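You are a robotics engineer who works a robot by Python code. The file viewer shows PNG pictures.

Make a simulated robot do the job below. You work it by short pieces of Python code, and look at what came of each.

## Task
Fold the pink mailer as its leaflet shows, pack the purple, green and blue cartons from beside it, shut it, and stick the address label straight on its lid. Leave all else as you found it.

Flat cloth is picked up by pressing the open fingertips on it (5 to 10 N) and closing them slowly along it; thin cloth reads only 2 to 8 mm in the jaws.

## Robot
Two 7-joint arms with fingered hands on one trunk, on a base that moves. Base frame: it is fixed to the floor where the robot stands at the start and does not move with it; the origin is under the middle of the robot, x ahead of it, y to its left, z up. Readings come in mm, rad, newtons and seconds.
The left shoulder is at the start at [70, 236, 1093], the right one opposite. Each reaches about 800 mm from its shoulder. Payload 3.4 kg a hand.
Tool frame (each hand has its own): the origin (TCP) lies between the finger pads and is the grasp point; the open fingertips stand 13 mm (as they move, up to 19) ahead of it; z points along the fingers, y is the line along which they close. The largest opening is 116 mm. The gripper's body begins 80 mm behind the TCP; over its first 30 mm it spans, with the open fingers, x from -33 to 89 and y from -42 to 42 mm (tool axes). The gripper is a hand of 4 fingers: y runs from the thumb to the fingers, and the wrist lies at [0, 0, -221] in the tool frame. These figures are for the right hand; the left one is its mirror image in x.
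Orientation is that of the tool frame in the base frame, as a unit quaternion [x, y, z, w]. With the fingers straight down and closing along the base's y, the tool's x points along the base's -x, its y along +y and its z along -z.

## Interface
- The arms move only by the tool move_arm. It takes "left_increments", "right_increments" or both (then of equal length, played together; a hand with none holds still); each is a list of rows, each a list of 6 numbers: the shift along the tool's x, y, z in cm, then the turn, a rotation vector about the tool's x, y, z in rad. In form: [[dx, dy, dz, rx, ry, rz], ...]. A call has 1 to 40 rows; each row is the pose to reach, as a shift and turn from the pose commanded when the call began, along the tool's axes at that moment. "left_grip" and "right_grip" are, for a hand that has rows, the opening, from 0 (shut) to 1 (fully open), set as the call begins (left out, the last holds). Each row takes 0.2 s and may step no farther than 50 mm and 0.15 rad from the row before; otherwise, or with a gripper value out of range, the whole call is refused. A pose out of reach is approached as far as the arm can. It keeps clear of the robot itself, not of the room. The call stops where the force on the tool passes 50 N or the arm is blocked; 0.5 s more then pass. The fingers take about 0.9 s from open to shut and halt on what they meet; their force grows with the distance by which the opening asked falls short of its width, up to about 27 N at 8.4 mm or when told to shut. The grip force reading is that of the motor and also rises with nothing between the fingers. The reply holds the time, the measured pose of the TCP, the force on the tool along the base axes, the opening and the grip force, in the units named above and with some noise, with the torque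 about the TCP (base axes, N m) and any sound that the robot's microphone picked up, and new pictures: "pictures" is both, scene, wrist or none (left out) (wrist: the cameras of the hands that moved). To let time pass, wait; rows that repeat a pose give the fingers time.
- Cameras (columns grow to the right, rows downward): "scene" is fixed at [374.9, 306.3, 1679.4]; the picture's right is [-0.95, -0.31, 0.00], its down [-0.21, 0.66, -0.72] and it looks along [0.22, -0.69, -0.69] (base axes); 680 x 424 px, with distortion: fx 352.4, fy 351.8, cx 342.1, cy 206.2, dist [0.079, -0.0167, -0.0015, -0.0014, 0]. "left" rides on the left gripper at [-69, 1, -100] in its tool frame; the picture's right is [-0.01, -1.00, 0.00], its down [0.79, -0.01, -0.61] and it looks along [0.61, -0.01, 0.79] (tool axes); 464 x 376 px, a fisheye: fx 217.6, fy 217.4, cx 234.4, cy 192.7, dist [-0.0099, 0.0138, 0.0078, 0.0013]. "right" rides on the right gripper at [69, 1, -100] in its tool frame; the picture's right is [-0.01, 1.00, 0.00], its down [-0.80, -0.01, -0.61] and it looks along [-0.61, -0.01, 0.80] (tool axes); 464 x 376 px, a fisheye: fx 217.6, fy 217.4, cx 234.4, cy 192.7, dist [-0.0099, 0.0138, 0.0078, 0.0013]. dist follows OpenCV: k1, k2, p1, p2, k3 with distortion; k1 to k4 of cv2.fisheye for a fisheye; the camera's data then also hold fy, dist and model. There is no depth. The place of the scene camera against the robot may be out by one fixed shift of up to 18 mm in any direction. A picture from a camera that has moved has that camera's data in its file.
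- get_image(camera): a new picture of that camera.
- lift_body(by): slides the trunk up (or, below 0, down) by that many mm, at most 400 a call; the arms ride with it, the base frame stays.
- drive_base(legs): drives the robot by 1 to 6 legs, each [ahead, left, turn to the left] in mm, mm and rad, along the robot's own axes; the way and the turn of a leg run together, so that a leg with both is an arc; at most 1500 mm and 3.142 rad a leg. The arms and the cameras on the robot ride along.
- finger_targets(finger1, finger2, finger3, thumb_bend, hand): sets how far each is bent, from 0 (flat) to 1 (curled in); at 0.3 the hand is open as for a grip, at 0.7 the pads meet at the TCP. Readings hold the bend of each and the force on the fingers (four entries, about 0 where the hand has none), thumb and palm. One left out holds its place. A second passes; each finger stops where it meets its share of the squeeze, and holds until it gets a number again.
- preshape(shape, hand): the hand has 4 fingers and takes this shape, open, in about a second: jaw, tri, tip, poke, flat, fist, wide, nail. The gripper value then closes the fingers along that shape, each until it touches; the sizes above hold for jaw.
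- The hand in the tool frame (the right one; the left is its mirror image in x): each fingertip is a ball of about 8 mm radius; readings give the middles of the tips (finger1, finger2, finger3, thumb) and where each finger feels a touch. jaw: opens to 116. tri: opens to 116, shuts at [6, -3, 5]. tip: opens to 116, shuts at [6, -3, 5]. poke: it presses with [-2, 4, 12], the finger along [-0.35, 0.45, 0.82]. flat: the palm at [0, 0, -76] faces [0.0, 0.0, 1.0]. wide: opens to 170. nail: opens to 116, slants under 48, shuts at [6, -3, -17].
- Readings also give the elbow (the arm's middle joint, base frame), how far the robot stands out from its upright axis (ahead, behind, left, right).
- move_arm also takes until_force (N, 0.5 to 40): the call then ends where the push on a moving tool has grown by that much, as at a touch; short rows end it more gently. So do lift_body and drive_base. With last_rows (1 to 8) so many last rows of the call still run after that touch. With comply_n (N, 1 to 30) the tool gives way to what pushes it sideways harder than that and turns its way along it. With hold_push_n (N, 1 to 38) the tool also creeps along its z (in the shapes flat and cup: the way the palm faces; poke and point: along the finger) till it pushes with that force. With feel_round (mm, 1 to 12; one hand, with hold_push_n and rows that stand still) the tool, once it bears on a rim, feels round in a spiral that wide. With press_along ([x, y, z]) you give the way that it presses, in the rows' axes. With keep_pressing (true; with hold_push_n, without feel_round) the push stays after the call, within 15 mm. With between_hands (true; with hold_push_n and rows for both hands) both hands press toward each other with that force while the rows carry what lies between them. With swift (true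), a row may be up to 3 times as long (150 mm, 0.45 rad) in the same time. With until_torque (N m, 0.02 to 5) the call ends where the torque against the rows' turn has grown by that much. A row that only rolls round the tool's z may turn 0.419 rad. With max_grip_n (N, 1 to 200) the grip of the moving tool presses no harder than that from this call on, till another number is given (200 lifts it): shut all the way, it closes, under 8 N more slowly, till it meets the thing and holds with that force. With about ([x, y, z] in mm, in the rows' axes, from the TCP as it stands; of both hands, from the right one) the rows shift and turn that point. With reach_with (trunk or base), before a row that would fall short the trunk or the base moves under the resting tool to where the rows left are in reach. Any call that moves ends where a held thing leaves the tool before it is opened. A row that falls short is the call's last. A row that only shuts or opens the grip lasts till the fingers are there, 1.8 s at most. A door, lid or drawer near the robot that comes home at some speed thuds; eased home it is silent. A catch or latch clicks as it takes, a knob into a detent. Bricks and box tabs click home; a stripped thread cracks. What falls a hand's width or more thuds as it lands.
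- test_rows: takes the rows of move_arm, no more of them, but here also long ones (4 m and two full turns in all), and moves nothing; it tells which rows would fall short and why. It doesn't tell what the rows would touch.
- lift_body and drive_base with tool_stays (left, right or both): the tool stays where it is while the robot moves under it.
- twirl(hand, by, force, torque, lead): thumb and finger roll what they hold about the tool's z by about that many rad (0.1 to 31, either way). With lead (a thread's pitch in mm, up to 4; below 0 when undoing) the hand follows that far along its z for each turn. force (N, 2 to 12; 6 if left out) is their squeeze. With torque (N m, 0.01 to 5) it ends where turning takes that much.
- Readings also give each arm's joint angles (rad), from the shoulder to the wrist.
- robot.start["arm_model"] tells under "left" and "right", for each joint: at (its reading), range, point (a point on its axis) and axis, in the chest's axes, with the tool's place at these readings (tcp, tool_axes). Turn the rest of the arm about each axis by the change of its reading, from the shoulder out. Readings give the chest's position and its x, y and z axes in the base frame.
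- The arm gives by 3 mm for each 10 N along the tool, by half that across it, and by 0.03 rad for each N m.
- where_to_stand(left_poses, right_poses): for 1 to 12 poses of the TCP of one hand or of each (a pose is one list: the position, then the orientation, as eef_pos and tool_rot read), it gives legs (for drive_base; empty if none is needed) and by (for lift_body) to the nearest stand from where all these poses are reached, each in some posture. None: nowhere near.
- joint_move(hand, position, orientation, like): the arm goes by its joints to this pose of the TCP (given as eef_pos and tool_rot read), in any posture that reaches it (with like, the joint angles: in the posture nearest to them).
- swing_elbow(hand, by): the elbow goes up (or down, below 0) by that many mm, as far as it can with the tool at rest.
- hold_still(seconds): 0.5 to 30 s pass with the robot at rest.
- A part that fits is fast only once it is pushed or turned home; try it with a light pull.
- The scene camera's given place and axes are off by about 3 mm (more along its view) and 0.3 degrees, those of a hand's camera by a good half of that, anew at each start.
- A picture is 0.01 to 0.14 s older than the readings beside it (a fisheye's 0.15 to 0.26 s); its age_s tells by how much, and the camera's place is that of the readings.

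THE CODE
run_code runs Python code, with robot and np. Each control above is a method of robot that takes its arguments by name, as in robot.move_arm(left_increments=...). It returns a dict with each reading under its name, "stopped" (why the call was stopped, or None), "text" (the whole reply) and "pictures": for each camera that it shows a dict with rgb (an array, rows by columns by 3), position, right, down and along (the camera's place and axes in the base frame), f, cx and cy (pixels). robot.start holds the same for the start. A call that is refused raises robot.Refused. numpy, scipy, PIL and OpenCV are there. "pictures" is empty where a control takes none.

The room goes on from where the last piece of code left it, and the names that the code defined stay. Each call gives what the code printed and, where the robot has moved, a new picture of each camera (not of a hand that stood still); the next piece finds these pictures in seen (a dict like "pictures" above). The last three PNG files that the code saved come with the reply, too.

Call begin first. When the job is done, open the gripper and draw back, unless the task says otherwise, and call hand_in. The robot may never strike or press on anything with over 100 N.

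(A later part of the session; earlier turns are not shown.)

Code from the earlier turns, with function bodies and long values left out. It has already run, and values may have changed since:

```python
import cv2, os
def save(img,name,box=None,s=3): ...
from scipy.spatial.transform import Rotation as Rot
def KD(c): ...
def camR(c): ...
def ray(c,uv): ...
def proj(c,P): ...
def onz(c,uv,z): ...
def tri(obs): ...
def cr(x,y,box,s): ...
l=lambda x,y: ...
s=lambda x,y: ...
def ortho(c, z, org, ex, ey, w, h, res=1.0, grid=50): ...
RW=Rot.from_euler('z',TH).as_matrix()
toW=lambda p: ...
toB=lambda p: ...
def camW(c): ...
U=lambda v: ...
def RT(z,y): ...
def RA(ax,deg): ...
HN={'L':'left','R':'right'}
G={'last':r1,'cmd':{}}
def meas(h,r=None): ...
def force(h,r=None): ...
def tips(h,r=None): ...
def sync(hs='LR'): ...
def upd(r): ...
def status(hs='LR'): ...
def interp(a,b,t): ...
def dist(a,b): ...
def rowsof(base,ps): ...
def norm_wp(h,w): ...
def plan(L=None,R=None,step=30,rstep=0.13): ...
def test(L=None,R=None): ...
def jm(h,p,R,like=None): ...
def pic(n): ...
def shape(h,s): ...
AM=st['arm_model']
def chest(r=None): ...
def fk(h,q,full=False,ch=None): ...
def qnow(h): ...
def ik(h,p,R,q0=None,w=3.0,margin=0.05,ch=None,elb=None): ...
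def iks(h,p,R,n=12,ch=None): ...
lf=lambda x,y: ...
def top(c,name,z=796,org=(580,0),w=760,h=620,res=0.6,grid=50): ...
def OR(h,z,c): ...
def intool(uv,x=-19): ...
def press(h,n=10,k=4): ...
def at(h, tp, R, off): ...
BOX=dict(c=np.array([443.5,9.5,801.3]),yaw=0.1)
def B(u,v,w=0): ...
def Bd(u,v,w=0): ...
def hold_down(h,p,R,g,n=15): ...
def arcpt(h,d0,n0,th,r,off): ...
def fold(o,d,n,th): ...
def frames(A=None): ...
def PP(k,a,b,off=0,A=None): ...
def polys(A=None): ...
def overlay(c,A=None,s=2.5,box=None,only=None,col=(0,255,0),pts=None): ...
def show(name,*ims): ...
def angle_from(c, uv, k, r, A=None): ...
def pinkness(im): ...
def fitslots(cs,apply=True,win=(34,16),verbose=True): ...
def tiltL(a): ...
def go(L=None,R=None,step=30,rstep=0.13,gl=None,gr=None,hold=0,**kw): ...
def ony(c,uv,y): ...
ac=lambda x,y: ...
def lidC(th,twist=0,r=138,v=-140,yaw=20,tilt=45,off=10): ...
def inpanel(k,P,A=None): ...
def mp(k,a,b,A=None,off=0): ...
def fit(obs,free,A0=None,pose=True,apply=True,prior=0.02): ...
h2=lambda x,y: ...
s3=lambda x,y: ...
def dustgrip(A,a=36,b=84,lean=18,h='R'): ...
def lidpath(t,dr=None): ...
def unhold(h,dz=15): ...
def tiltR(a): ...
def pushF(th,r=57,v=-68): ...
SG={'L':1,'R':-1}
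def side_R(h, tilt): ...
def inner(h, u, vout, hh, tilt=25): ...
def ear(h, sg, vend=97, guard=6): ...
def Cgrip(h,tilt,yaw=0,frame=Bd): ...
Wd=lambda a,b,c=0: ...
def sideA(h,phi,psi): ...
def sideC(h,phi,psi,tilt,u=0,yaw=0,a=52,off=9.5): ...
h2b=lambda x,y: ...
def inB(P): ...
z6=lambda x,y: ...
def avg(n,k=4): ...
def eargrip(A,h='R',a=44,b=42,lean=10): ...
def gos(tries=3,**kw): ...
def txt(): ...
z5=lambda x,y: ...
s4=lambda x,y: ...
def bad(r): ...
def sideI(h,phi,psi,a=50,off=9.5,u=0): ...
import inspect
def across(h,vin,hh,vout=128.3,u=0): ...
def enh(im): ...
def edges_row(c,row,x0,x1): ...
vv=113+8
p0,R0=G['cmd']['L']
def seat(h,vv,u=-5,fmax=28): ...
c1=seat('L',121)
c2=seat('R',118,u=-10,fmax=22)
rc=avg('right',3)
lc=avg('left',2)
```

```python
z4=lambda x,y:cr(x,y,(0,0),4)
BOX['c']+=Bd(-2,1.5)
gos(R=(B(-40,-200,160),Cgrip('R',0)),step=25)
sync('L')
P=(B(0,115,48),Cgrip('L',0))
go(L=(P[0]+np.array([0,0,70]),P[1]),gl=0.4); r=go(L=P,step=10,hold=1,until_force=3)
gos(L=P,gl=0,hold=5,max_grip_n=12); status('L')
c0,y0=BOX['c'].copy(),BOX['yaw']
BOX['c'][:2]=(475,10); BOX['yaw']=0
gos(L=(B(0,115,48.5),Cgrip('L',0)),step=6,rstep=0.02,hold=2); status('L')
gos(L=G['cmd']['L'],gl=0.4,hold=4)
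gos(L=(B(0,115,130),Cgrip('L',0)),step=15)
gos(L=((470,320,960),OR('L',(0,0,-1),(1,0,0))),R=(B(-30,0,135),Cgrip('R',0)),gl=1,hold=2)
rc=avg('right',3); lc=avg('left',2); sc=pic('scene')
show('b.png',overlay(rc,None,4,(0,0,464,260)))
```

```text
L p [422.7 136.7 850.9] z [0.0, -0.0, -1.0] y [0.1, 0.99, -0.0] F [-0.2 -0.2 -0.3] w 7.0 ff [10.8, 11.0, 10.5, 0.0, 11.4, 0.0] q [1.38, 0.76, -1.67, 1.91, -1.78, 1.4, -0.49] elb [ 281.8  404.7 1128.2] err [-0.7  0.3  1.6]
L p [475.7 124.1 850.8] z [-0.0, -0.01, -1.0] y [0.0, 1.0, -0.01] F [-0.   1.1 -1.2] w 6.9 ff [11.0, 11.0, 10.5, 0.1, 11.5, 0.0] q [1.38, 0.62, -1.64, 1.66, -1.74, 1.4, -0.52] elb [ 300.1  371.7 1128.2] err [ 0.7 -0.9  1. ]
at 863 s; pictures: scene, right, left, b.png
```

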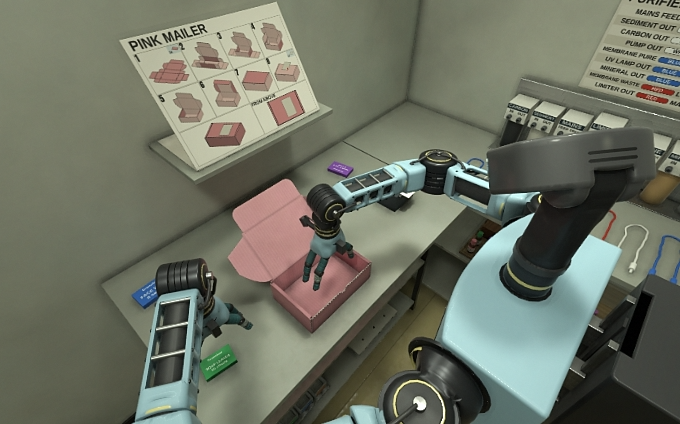

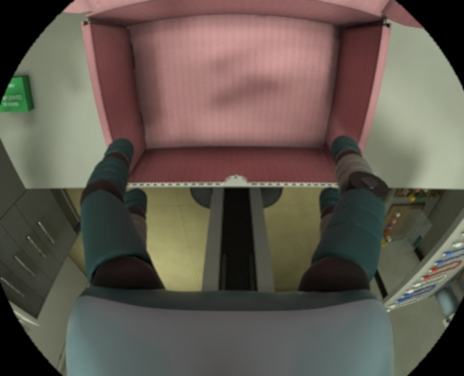

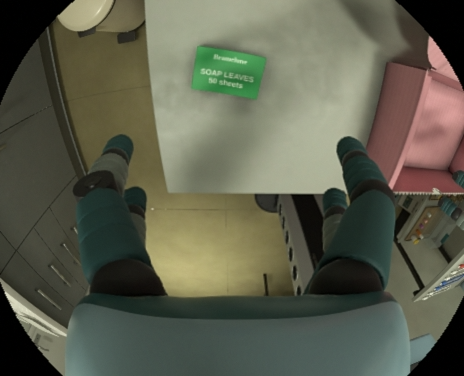

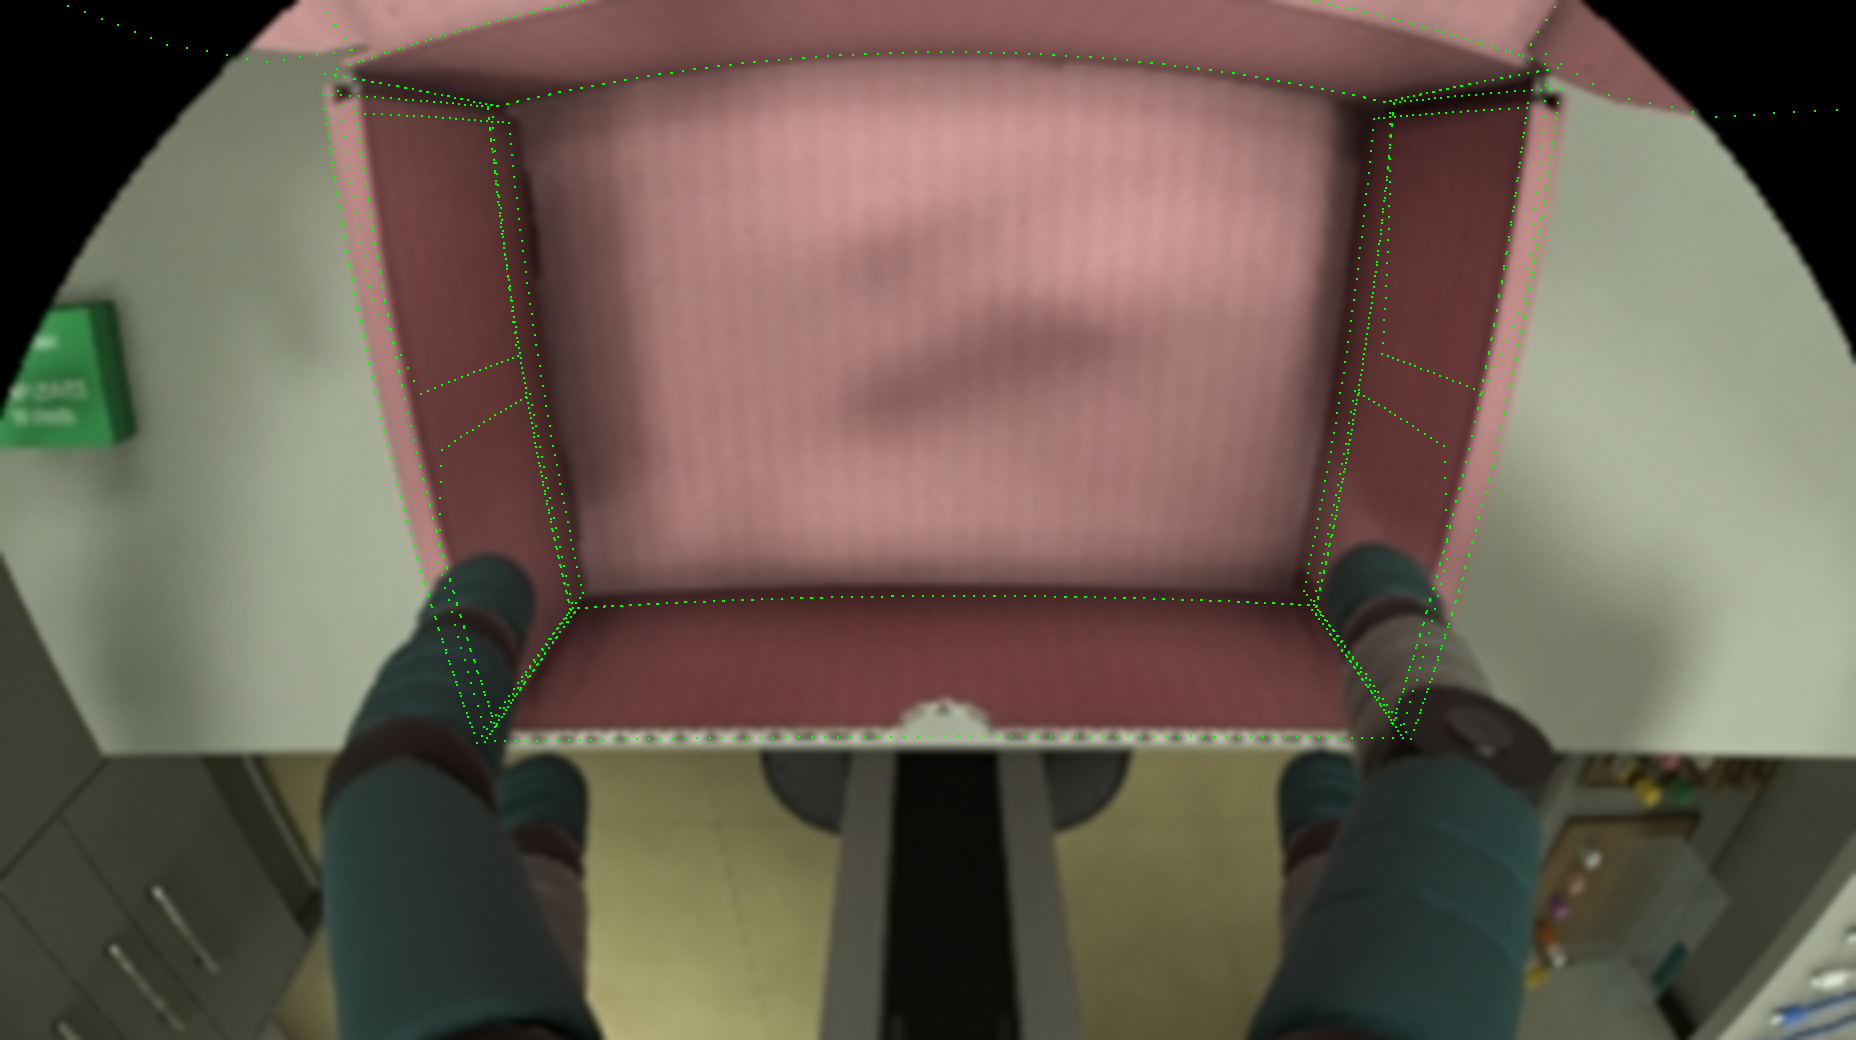

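```python
BOX['c'][:2]=(477,9)
gos(R=(B(-60,-220,170),Cgrip('R',0)),L=((440,300,1000),OR('L',(0.5,0,-1),(1,0,0))),step=25)
sc=avg('scene',4)
a=top(sc,None,z=820,org=(830,-447),w=200,h=200,res=0.35,grid=20)
b=top(sc,None,z=820,org=(830,330),w=200,h=200,res=0.35,grid=20)
c_=top(lc,None,z=820,org=(515,330),w=200,h=200,res=0.35,grid=20)
show('a.png',a,b,c_)
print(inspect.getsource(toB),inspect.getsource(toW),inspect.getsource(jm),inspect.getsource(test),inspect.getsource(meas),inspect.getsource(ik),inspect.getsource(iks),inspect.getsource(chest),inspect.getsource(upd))
```

```text
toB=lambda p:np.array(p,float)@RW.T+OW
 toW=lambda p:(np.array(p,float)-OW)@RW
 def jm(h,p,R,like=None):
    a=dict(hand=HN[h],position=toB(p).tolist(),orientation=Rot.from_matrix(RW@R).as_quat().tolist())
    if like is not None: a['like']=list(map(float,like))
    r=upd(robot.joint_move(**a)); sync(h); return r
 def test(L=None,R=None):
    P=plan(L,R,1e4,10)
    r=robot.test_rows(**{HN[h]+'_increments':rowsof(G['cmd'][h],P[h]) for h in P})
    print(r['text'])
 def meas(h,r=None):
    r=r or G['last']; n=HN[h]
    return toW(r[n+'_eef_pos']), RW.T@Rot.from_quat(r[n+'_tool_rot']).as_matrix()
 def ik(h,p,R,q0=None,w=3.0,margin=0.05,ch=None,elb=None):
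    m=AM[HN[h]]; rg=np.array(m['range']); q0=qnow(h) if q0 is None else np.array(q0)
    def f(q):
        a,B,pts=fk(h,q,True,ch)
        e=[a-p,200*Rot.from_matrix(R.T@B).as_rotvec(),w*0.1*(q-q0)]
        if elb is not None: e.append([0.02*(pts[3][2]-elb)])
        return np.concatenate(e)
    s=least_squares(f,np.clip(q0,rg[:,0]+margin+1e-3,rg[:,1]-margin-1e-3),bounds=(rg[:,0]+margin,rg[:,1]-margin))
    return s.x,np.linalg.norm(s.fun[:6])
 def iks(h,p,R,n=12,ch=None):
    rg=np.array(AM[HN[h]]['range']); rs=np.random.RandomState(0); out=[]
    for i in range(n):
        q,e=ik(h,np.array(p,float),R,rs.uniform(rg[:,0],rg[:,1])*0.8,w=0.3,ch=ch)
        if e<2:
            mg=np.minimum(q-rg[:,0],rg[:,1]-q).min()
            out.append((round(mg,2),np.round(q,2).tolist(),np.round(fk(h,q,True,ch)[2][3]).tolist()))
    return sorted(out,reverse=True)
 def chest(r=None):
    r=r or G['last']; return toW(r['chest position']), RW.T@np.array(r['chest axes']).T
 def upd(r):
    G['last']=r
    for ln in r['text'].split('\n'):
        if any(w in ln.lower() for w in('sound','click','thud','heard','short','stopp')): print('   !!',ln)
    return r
at 866 s; pictures: scene, right, left, a.png
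```

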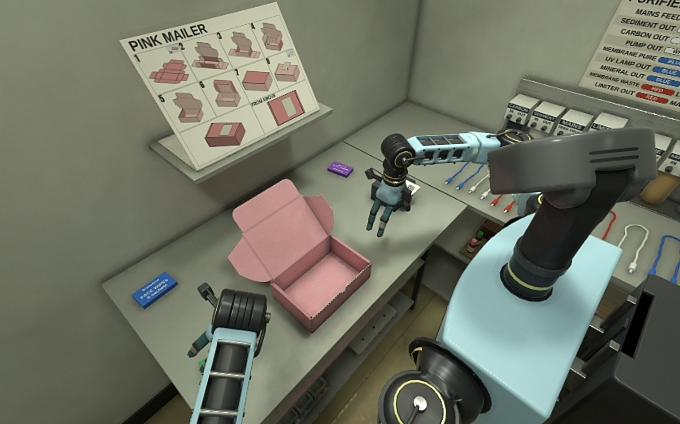

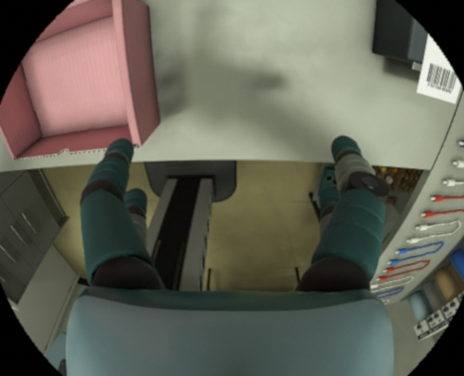

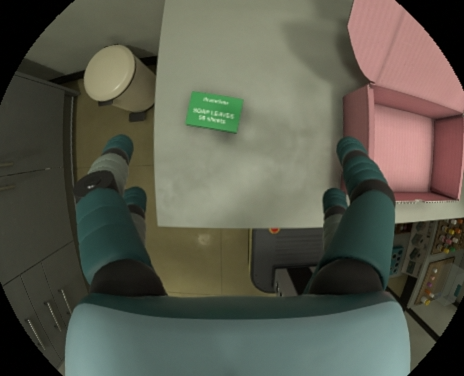

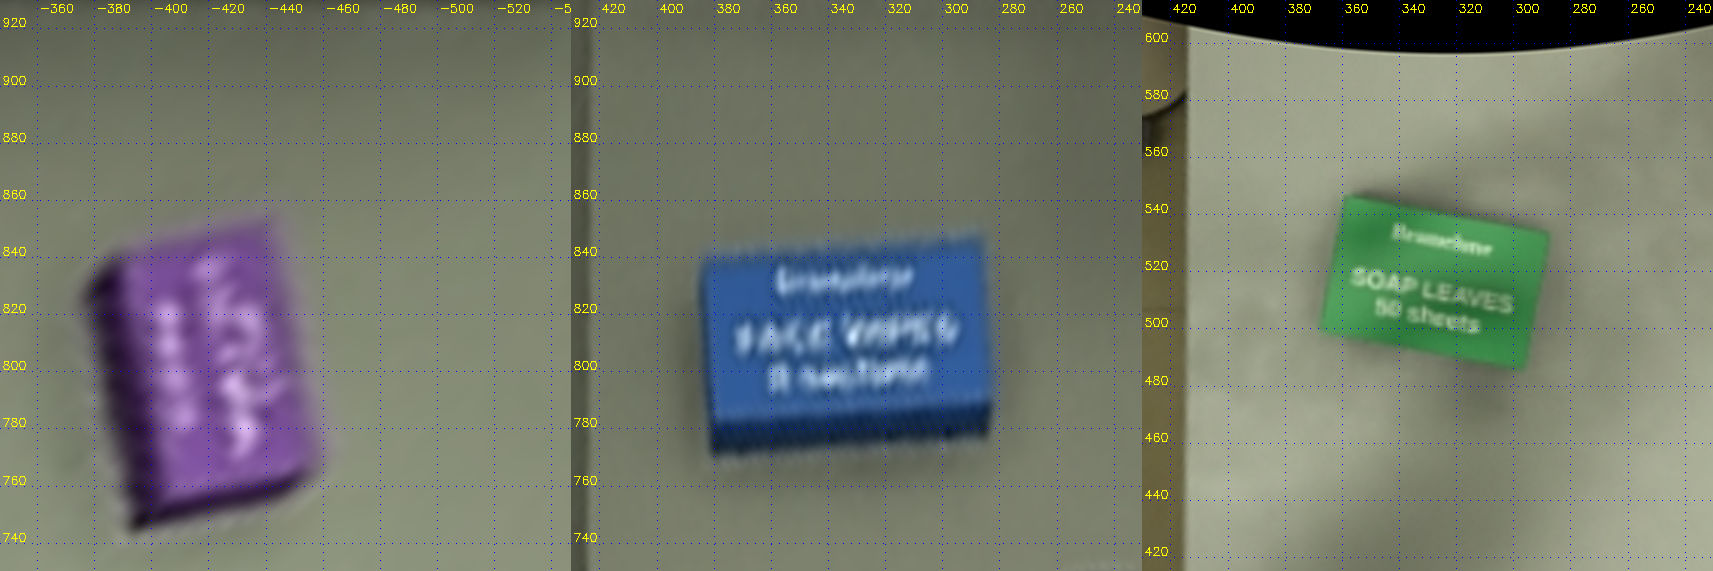

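```python
def pose7(p,R): return toB(p).tolist()+Rot.from_matrix(RW@R).as_quat().tolist()
def tiltR(h,t,yaw):
    t,y=np.radians(t),np.radians(yaw); d=np.array([np.cos(y),np.sin(y),0])
    return OR(h,d*np.sin(t)+np.array([0,0,-np.cos(t)]),d)
for t in (0,15,30,45):
    r=robot.where_to_stand(right_poses=[pose7((803,-424,815),tiltR('R',t,11)),pose7((803,-424,900),tiltR('R',t,11))]); print('P',t,r['text'][:300])
    r=robot.where_to_stand(left_poses=[pose7((815,334,815),tiltR('L',t,-3)),pose7((815,334,900),tiltR('L',t,-3))]); print('B',t,r['text'][:300])
print(robot.start['text'])
lc=pic('left'); rc=pic('right')
show('a.png',top(lc,None,z=250,org=(150,100),w=900,h=900,res=1.0,grid=100),top(rc,None,z=250,org=(150,-100),w=900,h=900,res=1.0,grid=100))
```

```text
P 0 legs: [[75.0, -300.0, 0.0], [0.0, 0.0, 1.047]]
by: -100.0
B 0 legs: [[150.0, 525.0, 0.0], [0.0, 0.0, -1.571]]
by: 0.0
P 15 legs: [[75.0, -225.0, 0.0], [0.0, 0.0, 1.047]]
by: -100.0
B 15 legs: [[75.0, 150.0, 0.0], [0.0, 0.0, -1.047]]
by: -100.0
P 30 legs: [[75.0, -150.0, 0.0], [0.0, 0.0, 0.524]]
by: -100.0
B 30 legs: [[75.0, 75.0, 0.0], [0.0, 0.0, -0.524]]
by: -100.0
P 45 legs: [[75.0, -75.0, 0.0], [0.0, 0.0, 0.524]]
by: -100.0
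B 45 legs: [[75.0, 75.0, 0.0], [0.0, 0.0, -0.262]]
by: -100.0
time: 0.0
left_eef_pos: [412.5, -13.4, 1042.3]
left_tool_rot: [0.0, 1.0, 0.001, 0.0]
left_wrist_force: [-0.6, 0.2, -0.2]
left_torque: [0.01, -0.02, 0.02]
left_grip_width: 115.6
left_finger_force: 0.0
left_shape: jaw
left_bend: [0.3, 0.3, 0.3, 0.3]
left_finger forces: [0.0, 0.1, 0.0, 0.1, 0.1, 0.0]
left_fingertips: [[-19.1, 65.9, 5.2], [18.9, 66.4, 5.0], [19.2, -66.2, 4.8], [-19.1, -66.4, 4.8]]
left_joint angles: [1.723, 0.182, -1.208, 1.546, -1.422, 1.96, -0.15]
left_elbow: [342.1, 260.8, 1145.9]
right_eef_pos: [307.9, -364.8, 1072.3]
right_tool_rot: [0.0, 1.0, 0.0, -0.001]
right_wrist_force: [0.0, -0.7, -0.2]
right_torque: [0.0, 0.01, -0.01]
right_grip_width: 116.0
right_finger_force: 0.1
right_shape: jaw
right_bend: [0.3, 0.3, 0.3, 0.3]
right_finger forces: [0.1, 0.0, 0.0, 0.0, 0.1, 0.0]
right_fingertips: [[18.9, 66.1, 5.0], [-18.8, 66.2, 5.0], [-18.7, -66.2, 5.1], [19.0, -66.3, 5.0]]
right_joint angles: [0.475, 2.347, -0.126, 2.112, -0.757, 1.569, 1.868]
right_elbow: [8.2, -432.8, 1276.2]
trunk travel left (down, up): [-600.0, 340.0]
robot x, y, heading: [0.0, 2.4, 0.004]
stands out: [507.0, 263.0, 324.0, 509.0]
chest position: [3.0, -0.7, 1093.9]
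chest axes: [[1.0, 0.0, -0.002], [0.0, 1.0, 0.0013], [0.002, -0.0013, 1.0]]
at 866 s; pictures: scene, a.png
```

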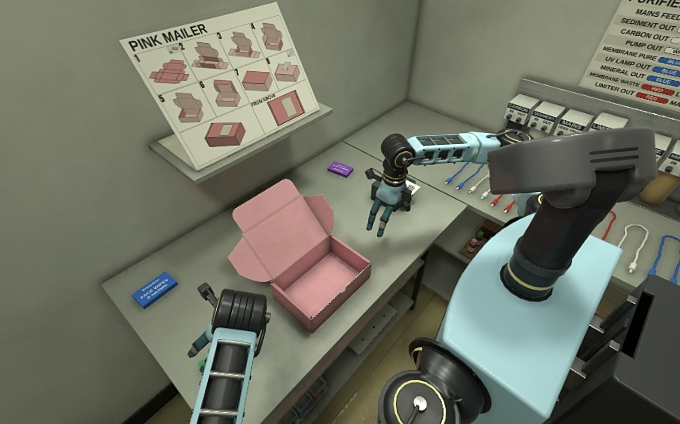

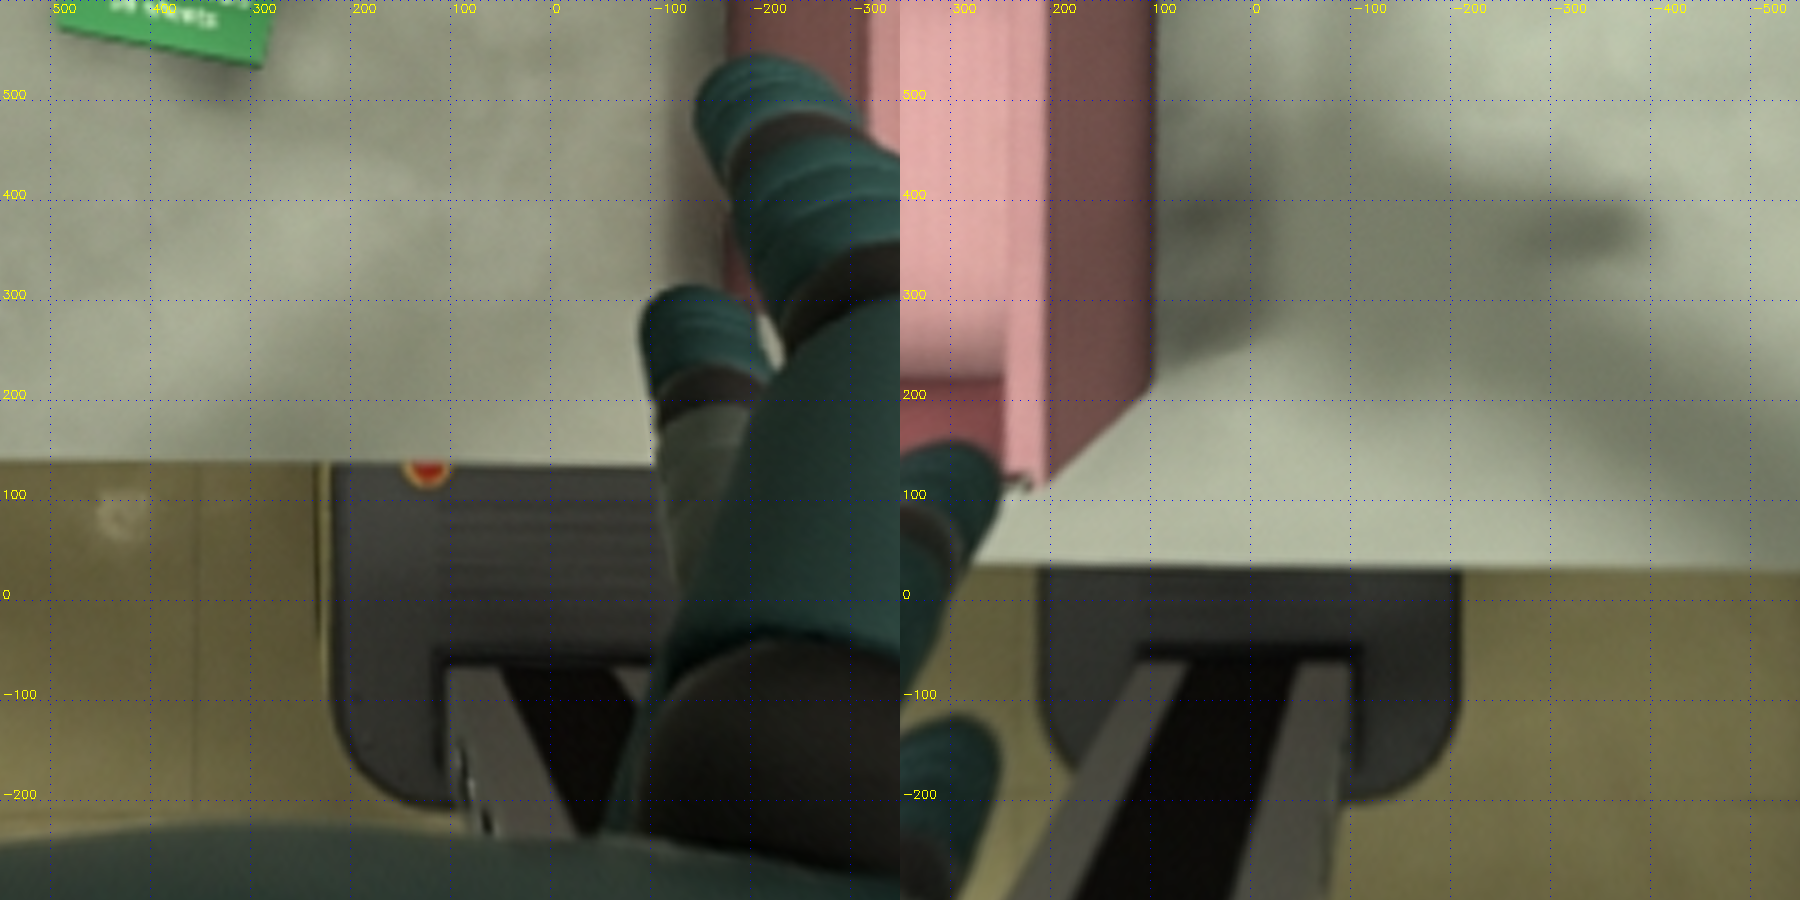

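```python
a,Bm,pts=fk('R',qnow('R'),True)
pts=np.array(pts); print(np.round(pts)); print([round(np.linalg.norm(pts[i+1]-pts[i])) for i in range(len(pts)-1)], AM['right']['range'])
def chs(x,y,th,z): return (np.array([x,y,z],float),Rot.from_euler('z',th).as_matrix())
for h,p,yaw,stands in (('R',(803,-424,815),11,[(0,0,0),(60,0,0),(60,-120,0),(60,-120,0.35),(60,-150,0.55),(60,-180,0.8)]),('L',(815,334,815),-3,[(0,0,0),(60,0,0),(60,60,-0.35),(60,100,-0.55),(60,150,-0.8),(60,200,-1.05)])):
  for s in stands:
    out=[]
    for t in (0,10,20,30,40,50,60):
        q,e=ik(h,np.array(p,float),tiltR(h,t,yaw),w=0.3,margin=0.1,ch=chs(*s,1060))
        out.append((t,round(e),round(q[3],2)))
    print(h,s,out)
```

```text
[[  67. -166. 1174.]
 [  67. -233. 1175.]
 [ 110. -303. 1167.]
 [ 234. -451. 1153.]
 [ 309. -384. 1165.]
 [ 416. -209. 1193.]
 [ 415. -209. 1138.]]
[67, 82, 194, 101, 206, 55] [[-1.15192, 2.96706], [-0.40143, 2.56563], [-2.56563, 2.56563], [0.03491, 2.51327], [-2.86234, 2.86234], [-2.00713, 2.00713], [-3.00197, 3.00197]]
R (0, 0, 0) [(0, 123, np.float64(0.2)), (10, 102, np.float64(0.2)), (20, 81, np.float64(0.2)), (30, 62, np.float64(0.2)), (40, 46, np.float64(0.2)), (50, 32, np.float64(0.2)), (60, 23, np.float64(0.2))]
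R (60, 0, 0) [(0, 83, np.float64(0.2)), (10, 61, np.float64(0.2)), (20, 39, np.float64(0.2)), (30, 20, np.float64(0.2)), (40, 2, np.float64(0.2)), (50, 0, np.float64(0.66)), (60, 0, np.float64(0.81))]
R (60, -120, 0) [(0, 67, np.float64(0.2)), (10, 43, np.float64(0.2)), (20, 20, np.float64(0.2)), (30, 0, np.float64(0.42)), (40, 0, np.float64(0.85)), (50, 0, np.float64(1.04)), (60, 0, np.float64(1.15))]
R (60, -120, 0.35) [(0, 19, np.float64(0.2)), (10, 0, np.float64(0.5)), (20, 0, np.float64(0.95)), (30, 0, np.float64(1.2)), (40, 0, np.float64(1.37)), (50, 0, np.float64(1.48)), (60, 0, np.float64(1.54))]
R (60, -150, 0.55) [(0, 0, np.float64(0.49)), (10, 0, np.float64(0.96)), (20, 0, np.float64(1.23)), (30, 0, np.float64(1.42)), (40, 0, np.float64(1.56)), (50, 0, np.float64(1.66)), (60, 0, np.float64(1.7))]
R (60, -180, 0.8) [(0, 0, np.float64(0.91)), (10, 0, np.float64(1.2)), (20, 0, np.float64(1.41)), (30, 0, np.float64(1.58)), (40, 0, np.float64(1.7)), (50, 0, np.float64(1.78)), (60, 0, np.float64(1.82))]
L (0, 0, 0) [(0, 119, np.float64(0.2)), (10, 96, np.float64(0.2)), (20, 73, np.float64(0.2)), (30, 51, np.float64(0.2)), (40, 31, np.float64(0.2)), (50, 14, np.float64(0.2)), (60, 2, np.float64(0.2))]
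L (60, 0, 0) [(0, 78, np.float64(0.2)), (10, 53, np.float64(0.2)), (20, 29, np.float64(0.2)), (30, 6, np.float64(0.2)), (40, 0, np.float64(0.73)), (50, 0, np.float64(0.96)), (60, 0, np.float64(1.08))]
L (60, 60, -0.35) [(0, 23, np.float64(0.2)), (10, 0, np.float64(0.39)), (20, 0, np.float64(0.93)), (30, 0, np.float64(1.2)), (40, 0, np.float64(1.39)), (50, 0, np.float64(1.51)), (60, 0, np.float64(1.58))]
L (60, 100, -0.55) [(0, 0, np.float64(0.38)), (10, 0, np.float64(0.95)), (20, 0, np.float64(1.24)), (30, 0, np.float64(1.45)), (40, 0, np.float64(1.6)), (50, 0, np.float64(1.71)), (60, 6, np.float64(1.76))]
L (60, 150, -0.8) [(0, 0, np.float64(0.93)), (10, 0, np.float64(1.23)), (20, 0, np.float64(1.46)), (30, 0, np.float64(1.64)), (40, 0, np.float64(1.78)), (50, 0, np.float64(1.87)), (60, 0, np.float64(1.92))]
L (60, 200, -1.05) [(0, 0, np.float64(1.11)), (10, 0, np.float64(1.37)), (20, 0, np.float64(1.58)), (30, 0, np.float64(1.74)), (40, 0, np.float64(1.87)), (50, 0, np.float64(1.96)), (60, 6, np.float64(1.99))]
at 866 s; pictures: none, as the robot has not moved
```

```python
sync('LR')
DLr=OR('L',(0,0,-1),(1,0,0)); DRr=OR('R',(0,0,-1),(1,0,0))
gos(L=((380,280,1100),DLr),R=((400,-280,1100),DRr),step=30)
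def drive(legs):
    r=upd(robot.drive_base(legs=legs)); sync('LR')
    x,y,th=r['robot x, y, heading']; w=toW((x,y,0)); print('base in W',w[:2],round(th+0.426,3),r['stopped']); return r
def lift(by):
    r=upd(robot.lift_body(by=by)); sync('LR'); print('chest',chest()[0],r['stopped']); return r
drive([[50,-160,0],[0,0,0.65]])
lift(-100); status()
```

```text
base in W [  46.5 -160.4] 0.647 None
chest [  49.4 -158.8 1078. ] None
L p [ 184.1  295.6 1000.7] z [-0.0, -0.0, -1.0] y [-0.6, 0.8, 0.0] F [ 0.1  0.  -0.4] w 115.3 ff [0.0, 0.0, 0.0, 0.0, 0.0, 0.0] q [1.77, 1.23, -1.3, 2.06, -1.28, 1.93, -0.67] elb [ -96.1  339.3 1109.9] err [0. 0. 0.]
R p [ 537.5 -141.3  998.3] z [0.01, 0.0, -1.0] y [0.61, -0.8, 0.0] F [ 0.7 -0.5 -0.1] w 115.7 ff [0.1, 0.1, 0.1, 0.0, 0.1, 0.0] q [1.62, 1.16, -1.16, 2.0, -1.36, 1.97, -0.69] elb [ 495.4 -417.2 1097.3] err [0. 0. 0.]
at 872 s; pictures: scene, right, left
```

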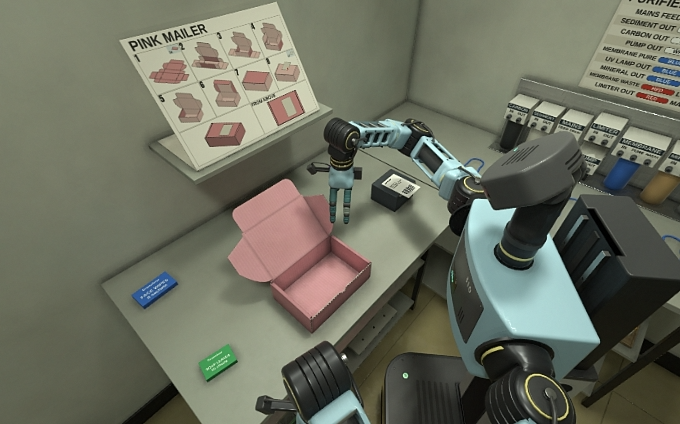

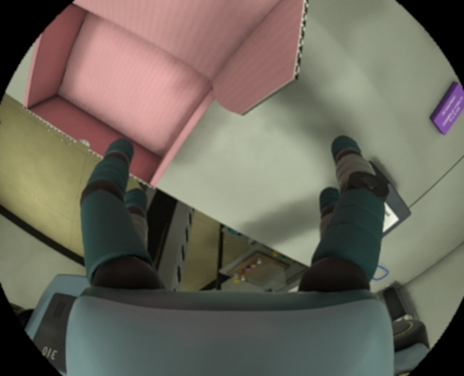

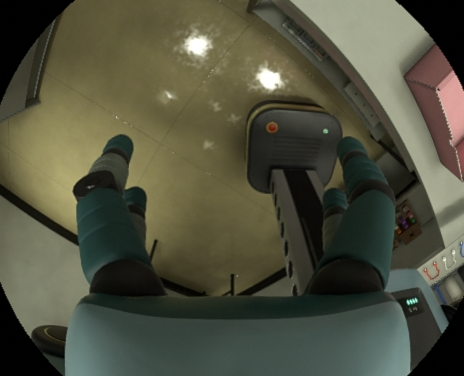

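```python
R8=tiltR('R',10,11)
r=gos(R=[((520,-300,990),tiltR('R',5,11)),((500,-435,960),tiltR('R',10,0))],step=25,hold=1); status('R')
labR=avg('right',3)
r=gos(R=[((640,-430,930),R8),((760,-432,885),R8)],step=25,hold=1); status('R')
rc=avg('right',3)
show('a.png',top(labR,None,z=872,org=(520,-435),w=220,h=220,res=0.25,grid=20),top(rc,None,z=820,org=(803,-430),w=200,h=200,res=0.25,grid=20))
```

```text
R p [ 499.5 -433.9  961.6] z [0.17, -0.0, -0.99] y [0.0, -1.0, 0.0] F [ 0.4  0.7 -0.2] w 115.7 ff [0.0, 0.0, 0.0, 0.1, 0.0, 0.0] q [1.57, 2.44, -1.16, 2.37, -1.37, 1.72, -0.98] elb [ 209.6 -575.9 1087. ] err [-0.5  1.1  1.6]
R p [ 760.6 -430.7  885.7] z [0.17, 0.03, -0.98] y [0.19, -0.98, 0.0] F [ 0.1 -0.   0. ] w 115.7 ff [0.1, 0.1, 0.0, 0.0, 0.1, 0.1] q [1.37, 1.61, -1.29, 1.31, -1.61, 1.48, -1.41] elb [ 427.6 -512.2 1080.7] err [0.6 1.3 0.7]
at 879 s; pictures: scene, right, a.png
```

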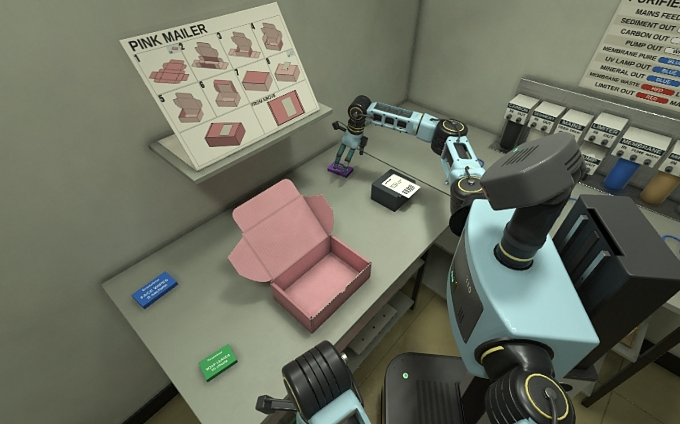

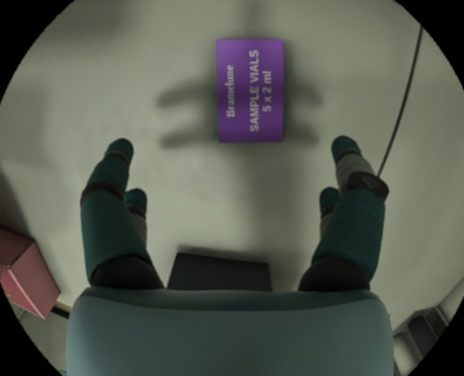

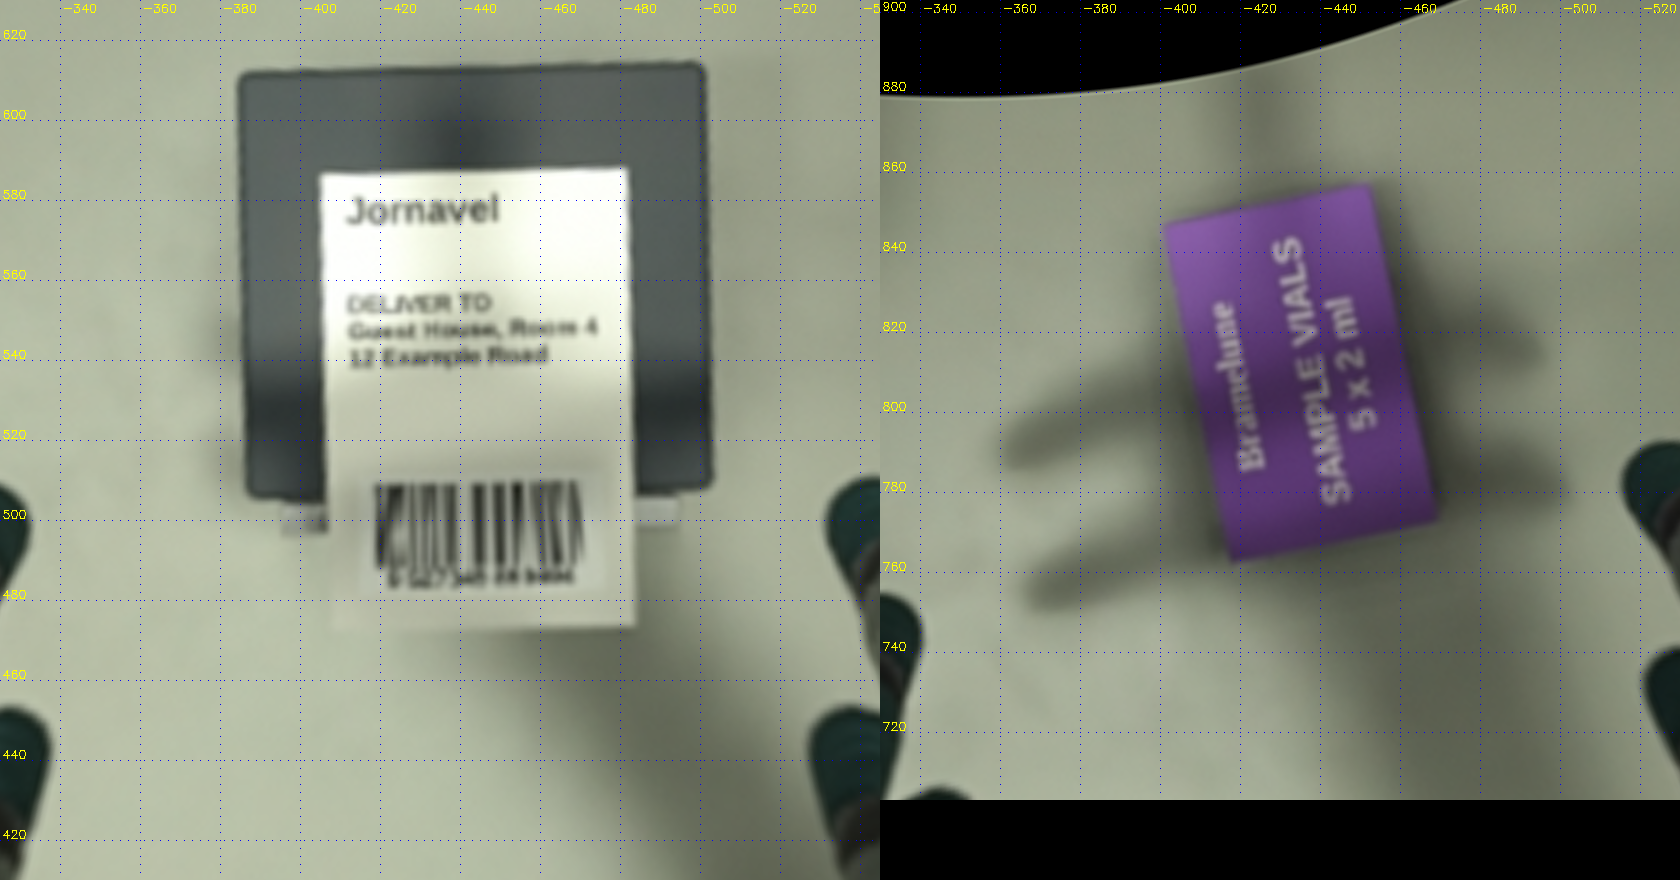

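```python
def quad(c,kind):
    im=c['rgb'].astype(float); r_,g_,b_=im[...,0],im[...,1],im[...,2]
    m={'p':(b_>g_*1.35)&(r_>g_*1.15)&(b_>45),'g':(g_>r_*1.45)&(g_>b_*1.25)&(g_>55),'b':(b_>r_*1.7)&(b_>g_*1.25)&(b_>70)}[kind]
    return m
def rect_at(c,kind,z,org,res=0.25,w=180):
    im=top(c,None,z=z,org=org,w=w,h=w,res=res,grid=0); m=quad({'rgb':im},kind).astype(np.uint8)
    m=cv2.morphologyEx(m,cv2.MORPH_CLOSE,np.ones((15,15),np.uint8)); m=cv2.morphologyEx(m,cv2.MORPH_OPEN,np.ones((9,9),np.uint8))
    cs,_=cv2.findContours(m,cv2.RETR_EXTERNAL,cv2.CHAIN_APPROX_NONE); k=max(cs,key=cv2.contourArea)
    rr=cv2.minAreaRect(k); P=cv2.boxPoints(rr); n=im.shape[0]
    Q=np.array([(org[0]-(y-n/2)*res,org[1]-(x-n/2)*res) for x,y in P]); e1,e2=Q[1]-Q[0],Q[2]-Q[1]
    if np.linalg.norm(e1)<np.linalg.norm(e2): e1,e2=e2,e1
    an=(np.degrees(np.arctan2(e1[1],e1[0]))+45)%180-45
    return np.round(np.r_[Q.mean(0),np.linalg.norm(e1),np.linalg.norm(e2),an],1)
R0=tiltR('R',2,11.3)
test(R=[((808,-435,850),R0),((808,-435,815),R0)])
r=gos(R=((800,-436,850),R0),gr=0.7,step=15,hold=2); status('R')
rc2=avg('right',3)
for z in (810,814,818,822,826): print(z,rect_at(rc,'p',z,(810,-435)),rect_at(rc2,'p',z,(810,-435)))
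```

```text
every row is in reach
right fingertips at the last pose, as now bent (base frame): [[731.0, -842.0, 811.0], [694.0, -833.0, 810.0], [723.0, -705.0, 810.0], [759.0, -713.0, 811.0]]
R p [ 800.8 -432.8  849.7] z [0.04, 0.01, -1.0] y [0.19, -0.98, 0.0] F [0.6 0.4 0.7] w 80.1 ff [0.0, 0.1, 0.0, 0.1, 0.1, 0.0] q [1.39, 1.26, -1.29, 0.74, -1.69, 1.56, -1.65] elb [ 485.2 -443.3 1066.3] err [ 0.8  3.2 -0.3]
810 [ 810.  -435.8   91.4   56.6   11.4] [ 809.2 -434.4   91.    56.1   11.5]
814 [ 810.  -435.5   89.4   55.4   11.5] [ 810.7 -434.    88.5   54.5   11.5]
818 [ 809.9 -435.3   87.5   54.1   11.5] [ 812.3 -433.7   85.9   52.9   11.5]
822 [ 809.9 -435.    85.6   52.9   11.4] [ 813.8 -433.3   83.4   51.4   11.5]
826 [ 809.9 -434.7   83.6   51.7   11.5] [ 815.3 -433.    80.7   49.8   11.5]
at 881 s; pictures: scene, right
```

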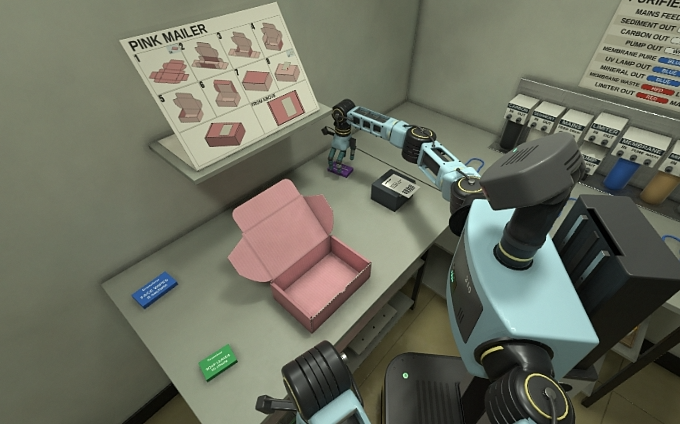

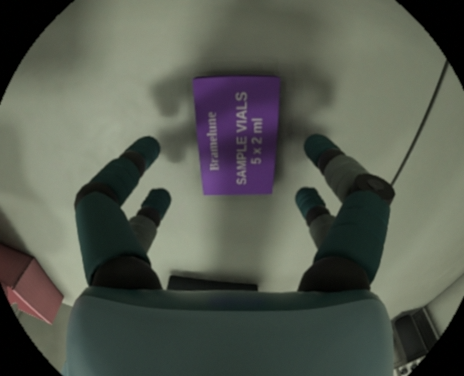

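```python
def pick(h,xy,R,g,n=10):
    k={'L':'gl','R':'gr'}[h]
    gos(**{h:((xy[0],xy[1],835),R),k:g},step=10,hold=2)
    e=meas(h)[0]-G['cmd'][h][0]; e[2]=0; xy=np.array(xy,float)-e[:2]*0.7
    gos(**{h:((xy[0],xy[1],822),R)},step=5)
    r=go(**{h:((xy[0],xy[1],808),R)},step=2,until_force=2.5); z=meas(h)[0][2]; print('touch z',z,force(h))
    gos(**{h:((xy[0],xy[1],z+1.8),R)},step=2,hold=1)
    gos(**{h:G['cmd'][h],k:0},hold=6,max_grip_n=n); status(h)
    go(**{h:((xy[0],xy[1],z+25),R)},step=5,hold=2); status(h); print(G['last'].get(HN[h]+'_mean force'))
pick('R',(810,-435),R0,0.65)
```

```text
STOP stopped in row 7 (right hand): the force on the tool changed by as much as was asked; the 
touch z 813.5 [ 0.3 -0.4  0.1]
R p [ 812.2 -436.   815.2] z [0.04, 0.01, -1.0] y [0.2, -0.98, 0.0] F [ 0.2  0.4 -0.5] w 48.2 ff [8.3, 9.5, 8.7, 0.1, 9.0, 0.1] q [1.35, 1.14, -1.29, 0.52, -1.68, 1.49, -1.77] elb [ 495.8 -413.5 1054.1] err [ 1.2 -0.3 -0.1]
R p [ 811.5 -437.6  838.7] z [0.04, 0.01, -1.0] y [0.2, -0.98, 0.0] F [ 0.2 -0.9  0.7] w 48.2 ff [8.2, 9.5, 8.7, 0.1, 9.0, 0.0] q [1.41, 1.15, -1.29, 0.52, -1.71, 1.54, -1.76] elb [ 495.1 -412.2 1063.6] err [ 0.5 -1.9  0.2]
[-0.45, -0.08, -0.26]
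at 891 s; pictures: scene, right
```

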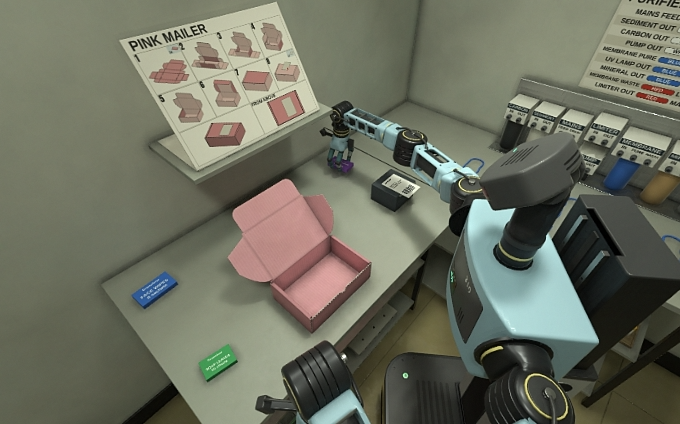

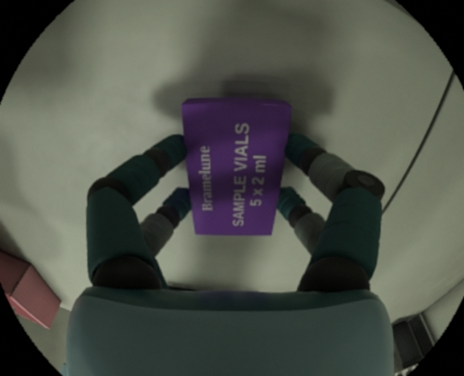

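```python
Rp=tiltR('R',2,0)
wp=[((740,-420,870),R0),((650,-320,910),R0),((520,-250,930),Rp),(B(-15,-130,130),Rp),(B(-10,-40,120),Rp)]
test(R=wp)
r=go(R=wp,step=25,hold=2); status('R')
rc=avg('right',2); show('a.png',overlay(rc,None,3.5,(0,0,464,300)))
```

```text
every row is in reach
right fingertips at the last pose, as now bent (base frame): [[583.0, -309.0, 918.0], [549.0, -291.0, 917.0], [575.0, -232.0, 917.0], [609.0, -248.0, 919.0]]
R p [464.4 -34.5 922.9] z [0.03, 0.0, -1.0] y [0.0, -1.0, -0.0] F [-0.4  0.   0.1] w 48.1 ff [8.1, 9.4, 8.6, 0.0, 9.0, 0.1] q [1.53, 0.82, -1.31, 2.05, -1.52, 1.8, 0.3] elb [ 519.8 -326.  1079.9] err [-2.6 -3.5  1.6]
at 897 s; pictures: scene, right, a.png
```

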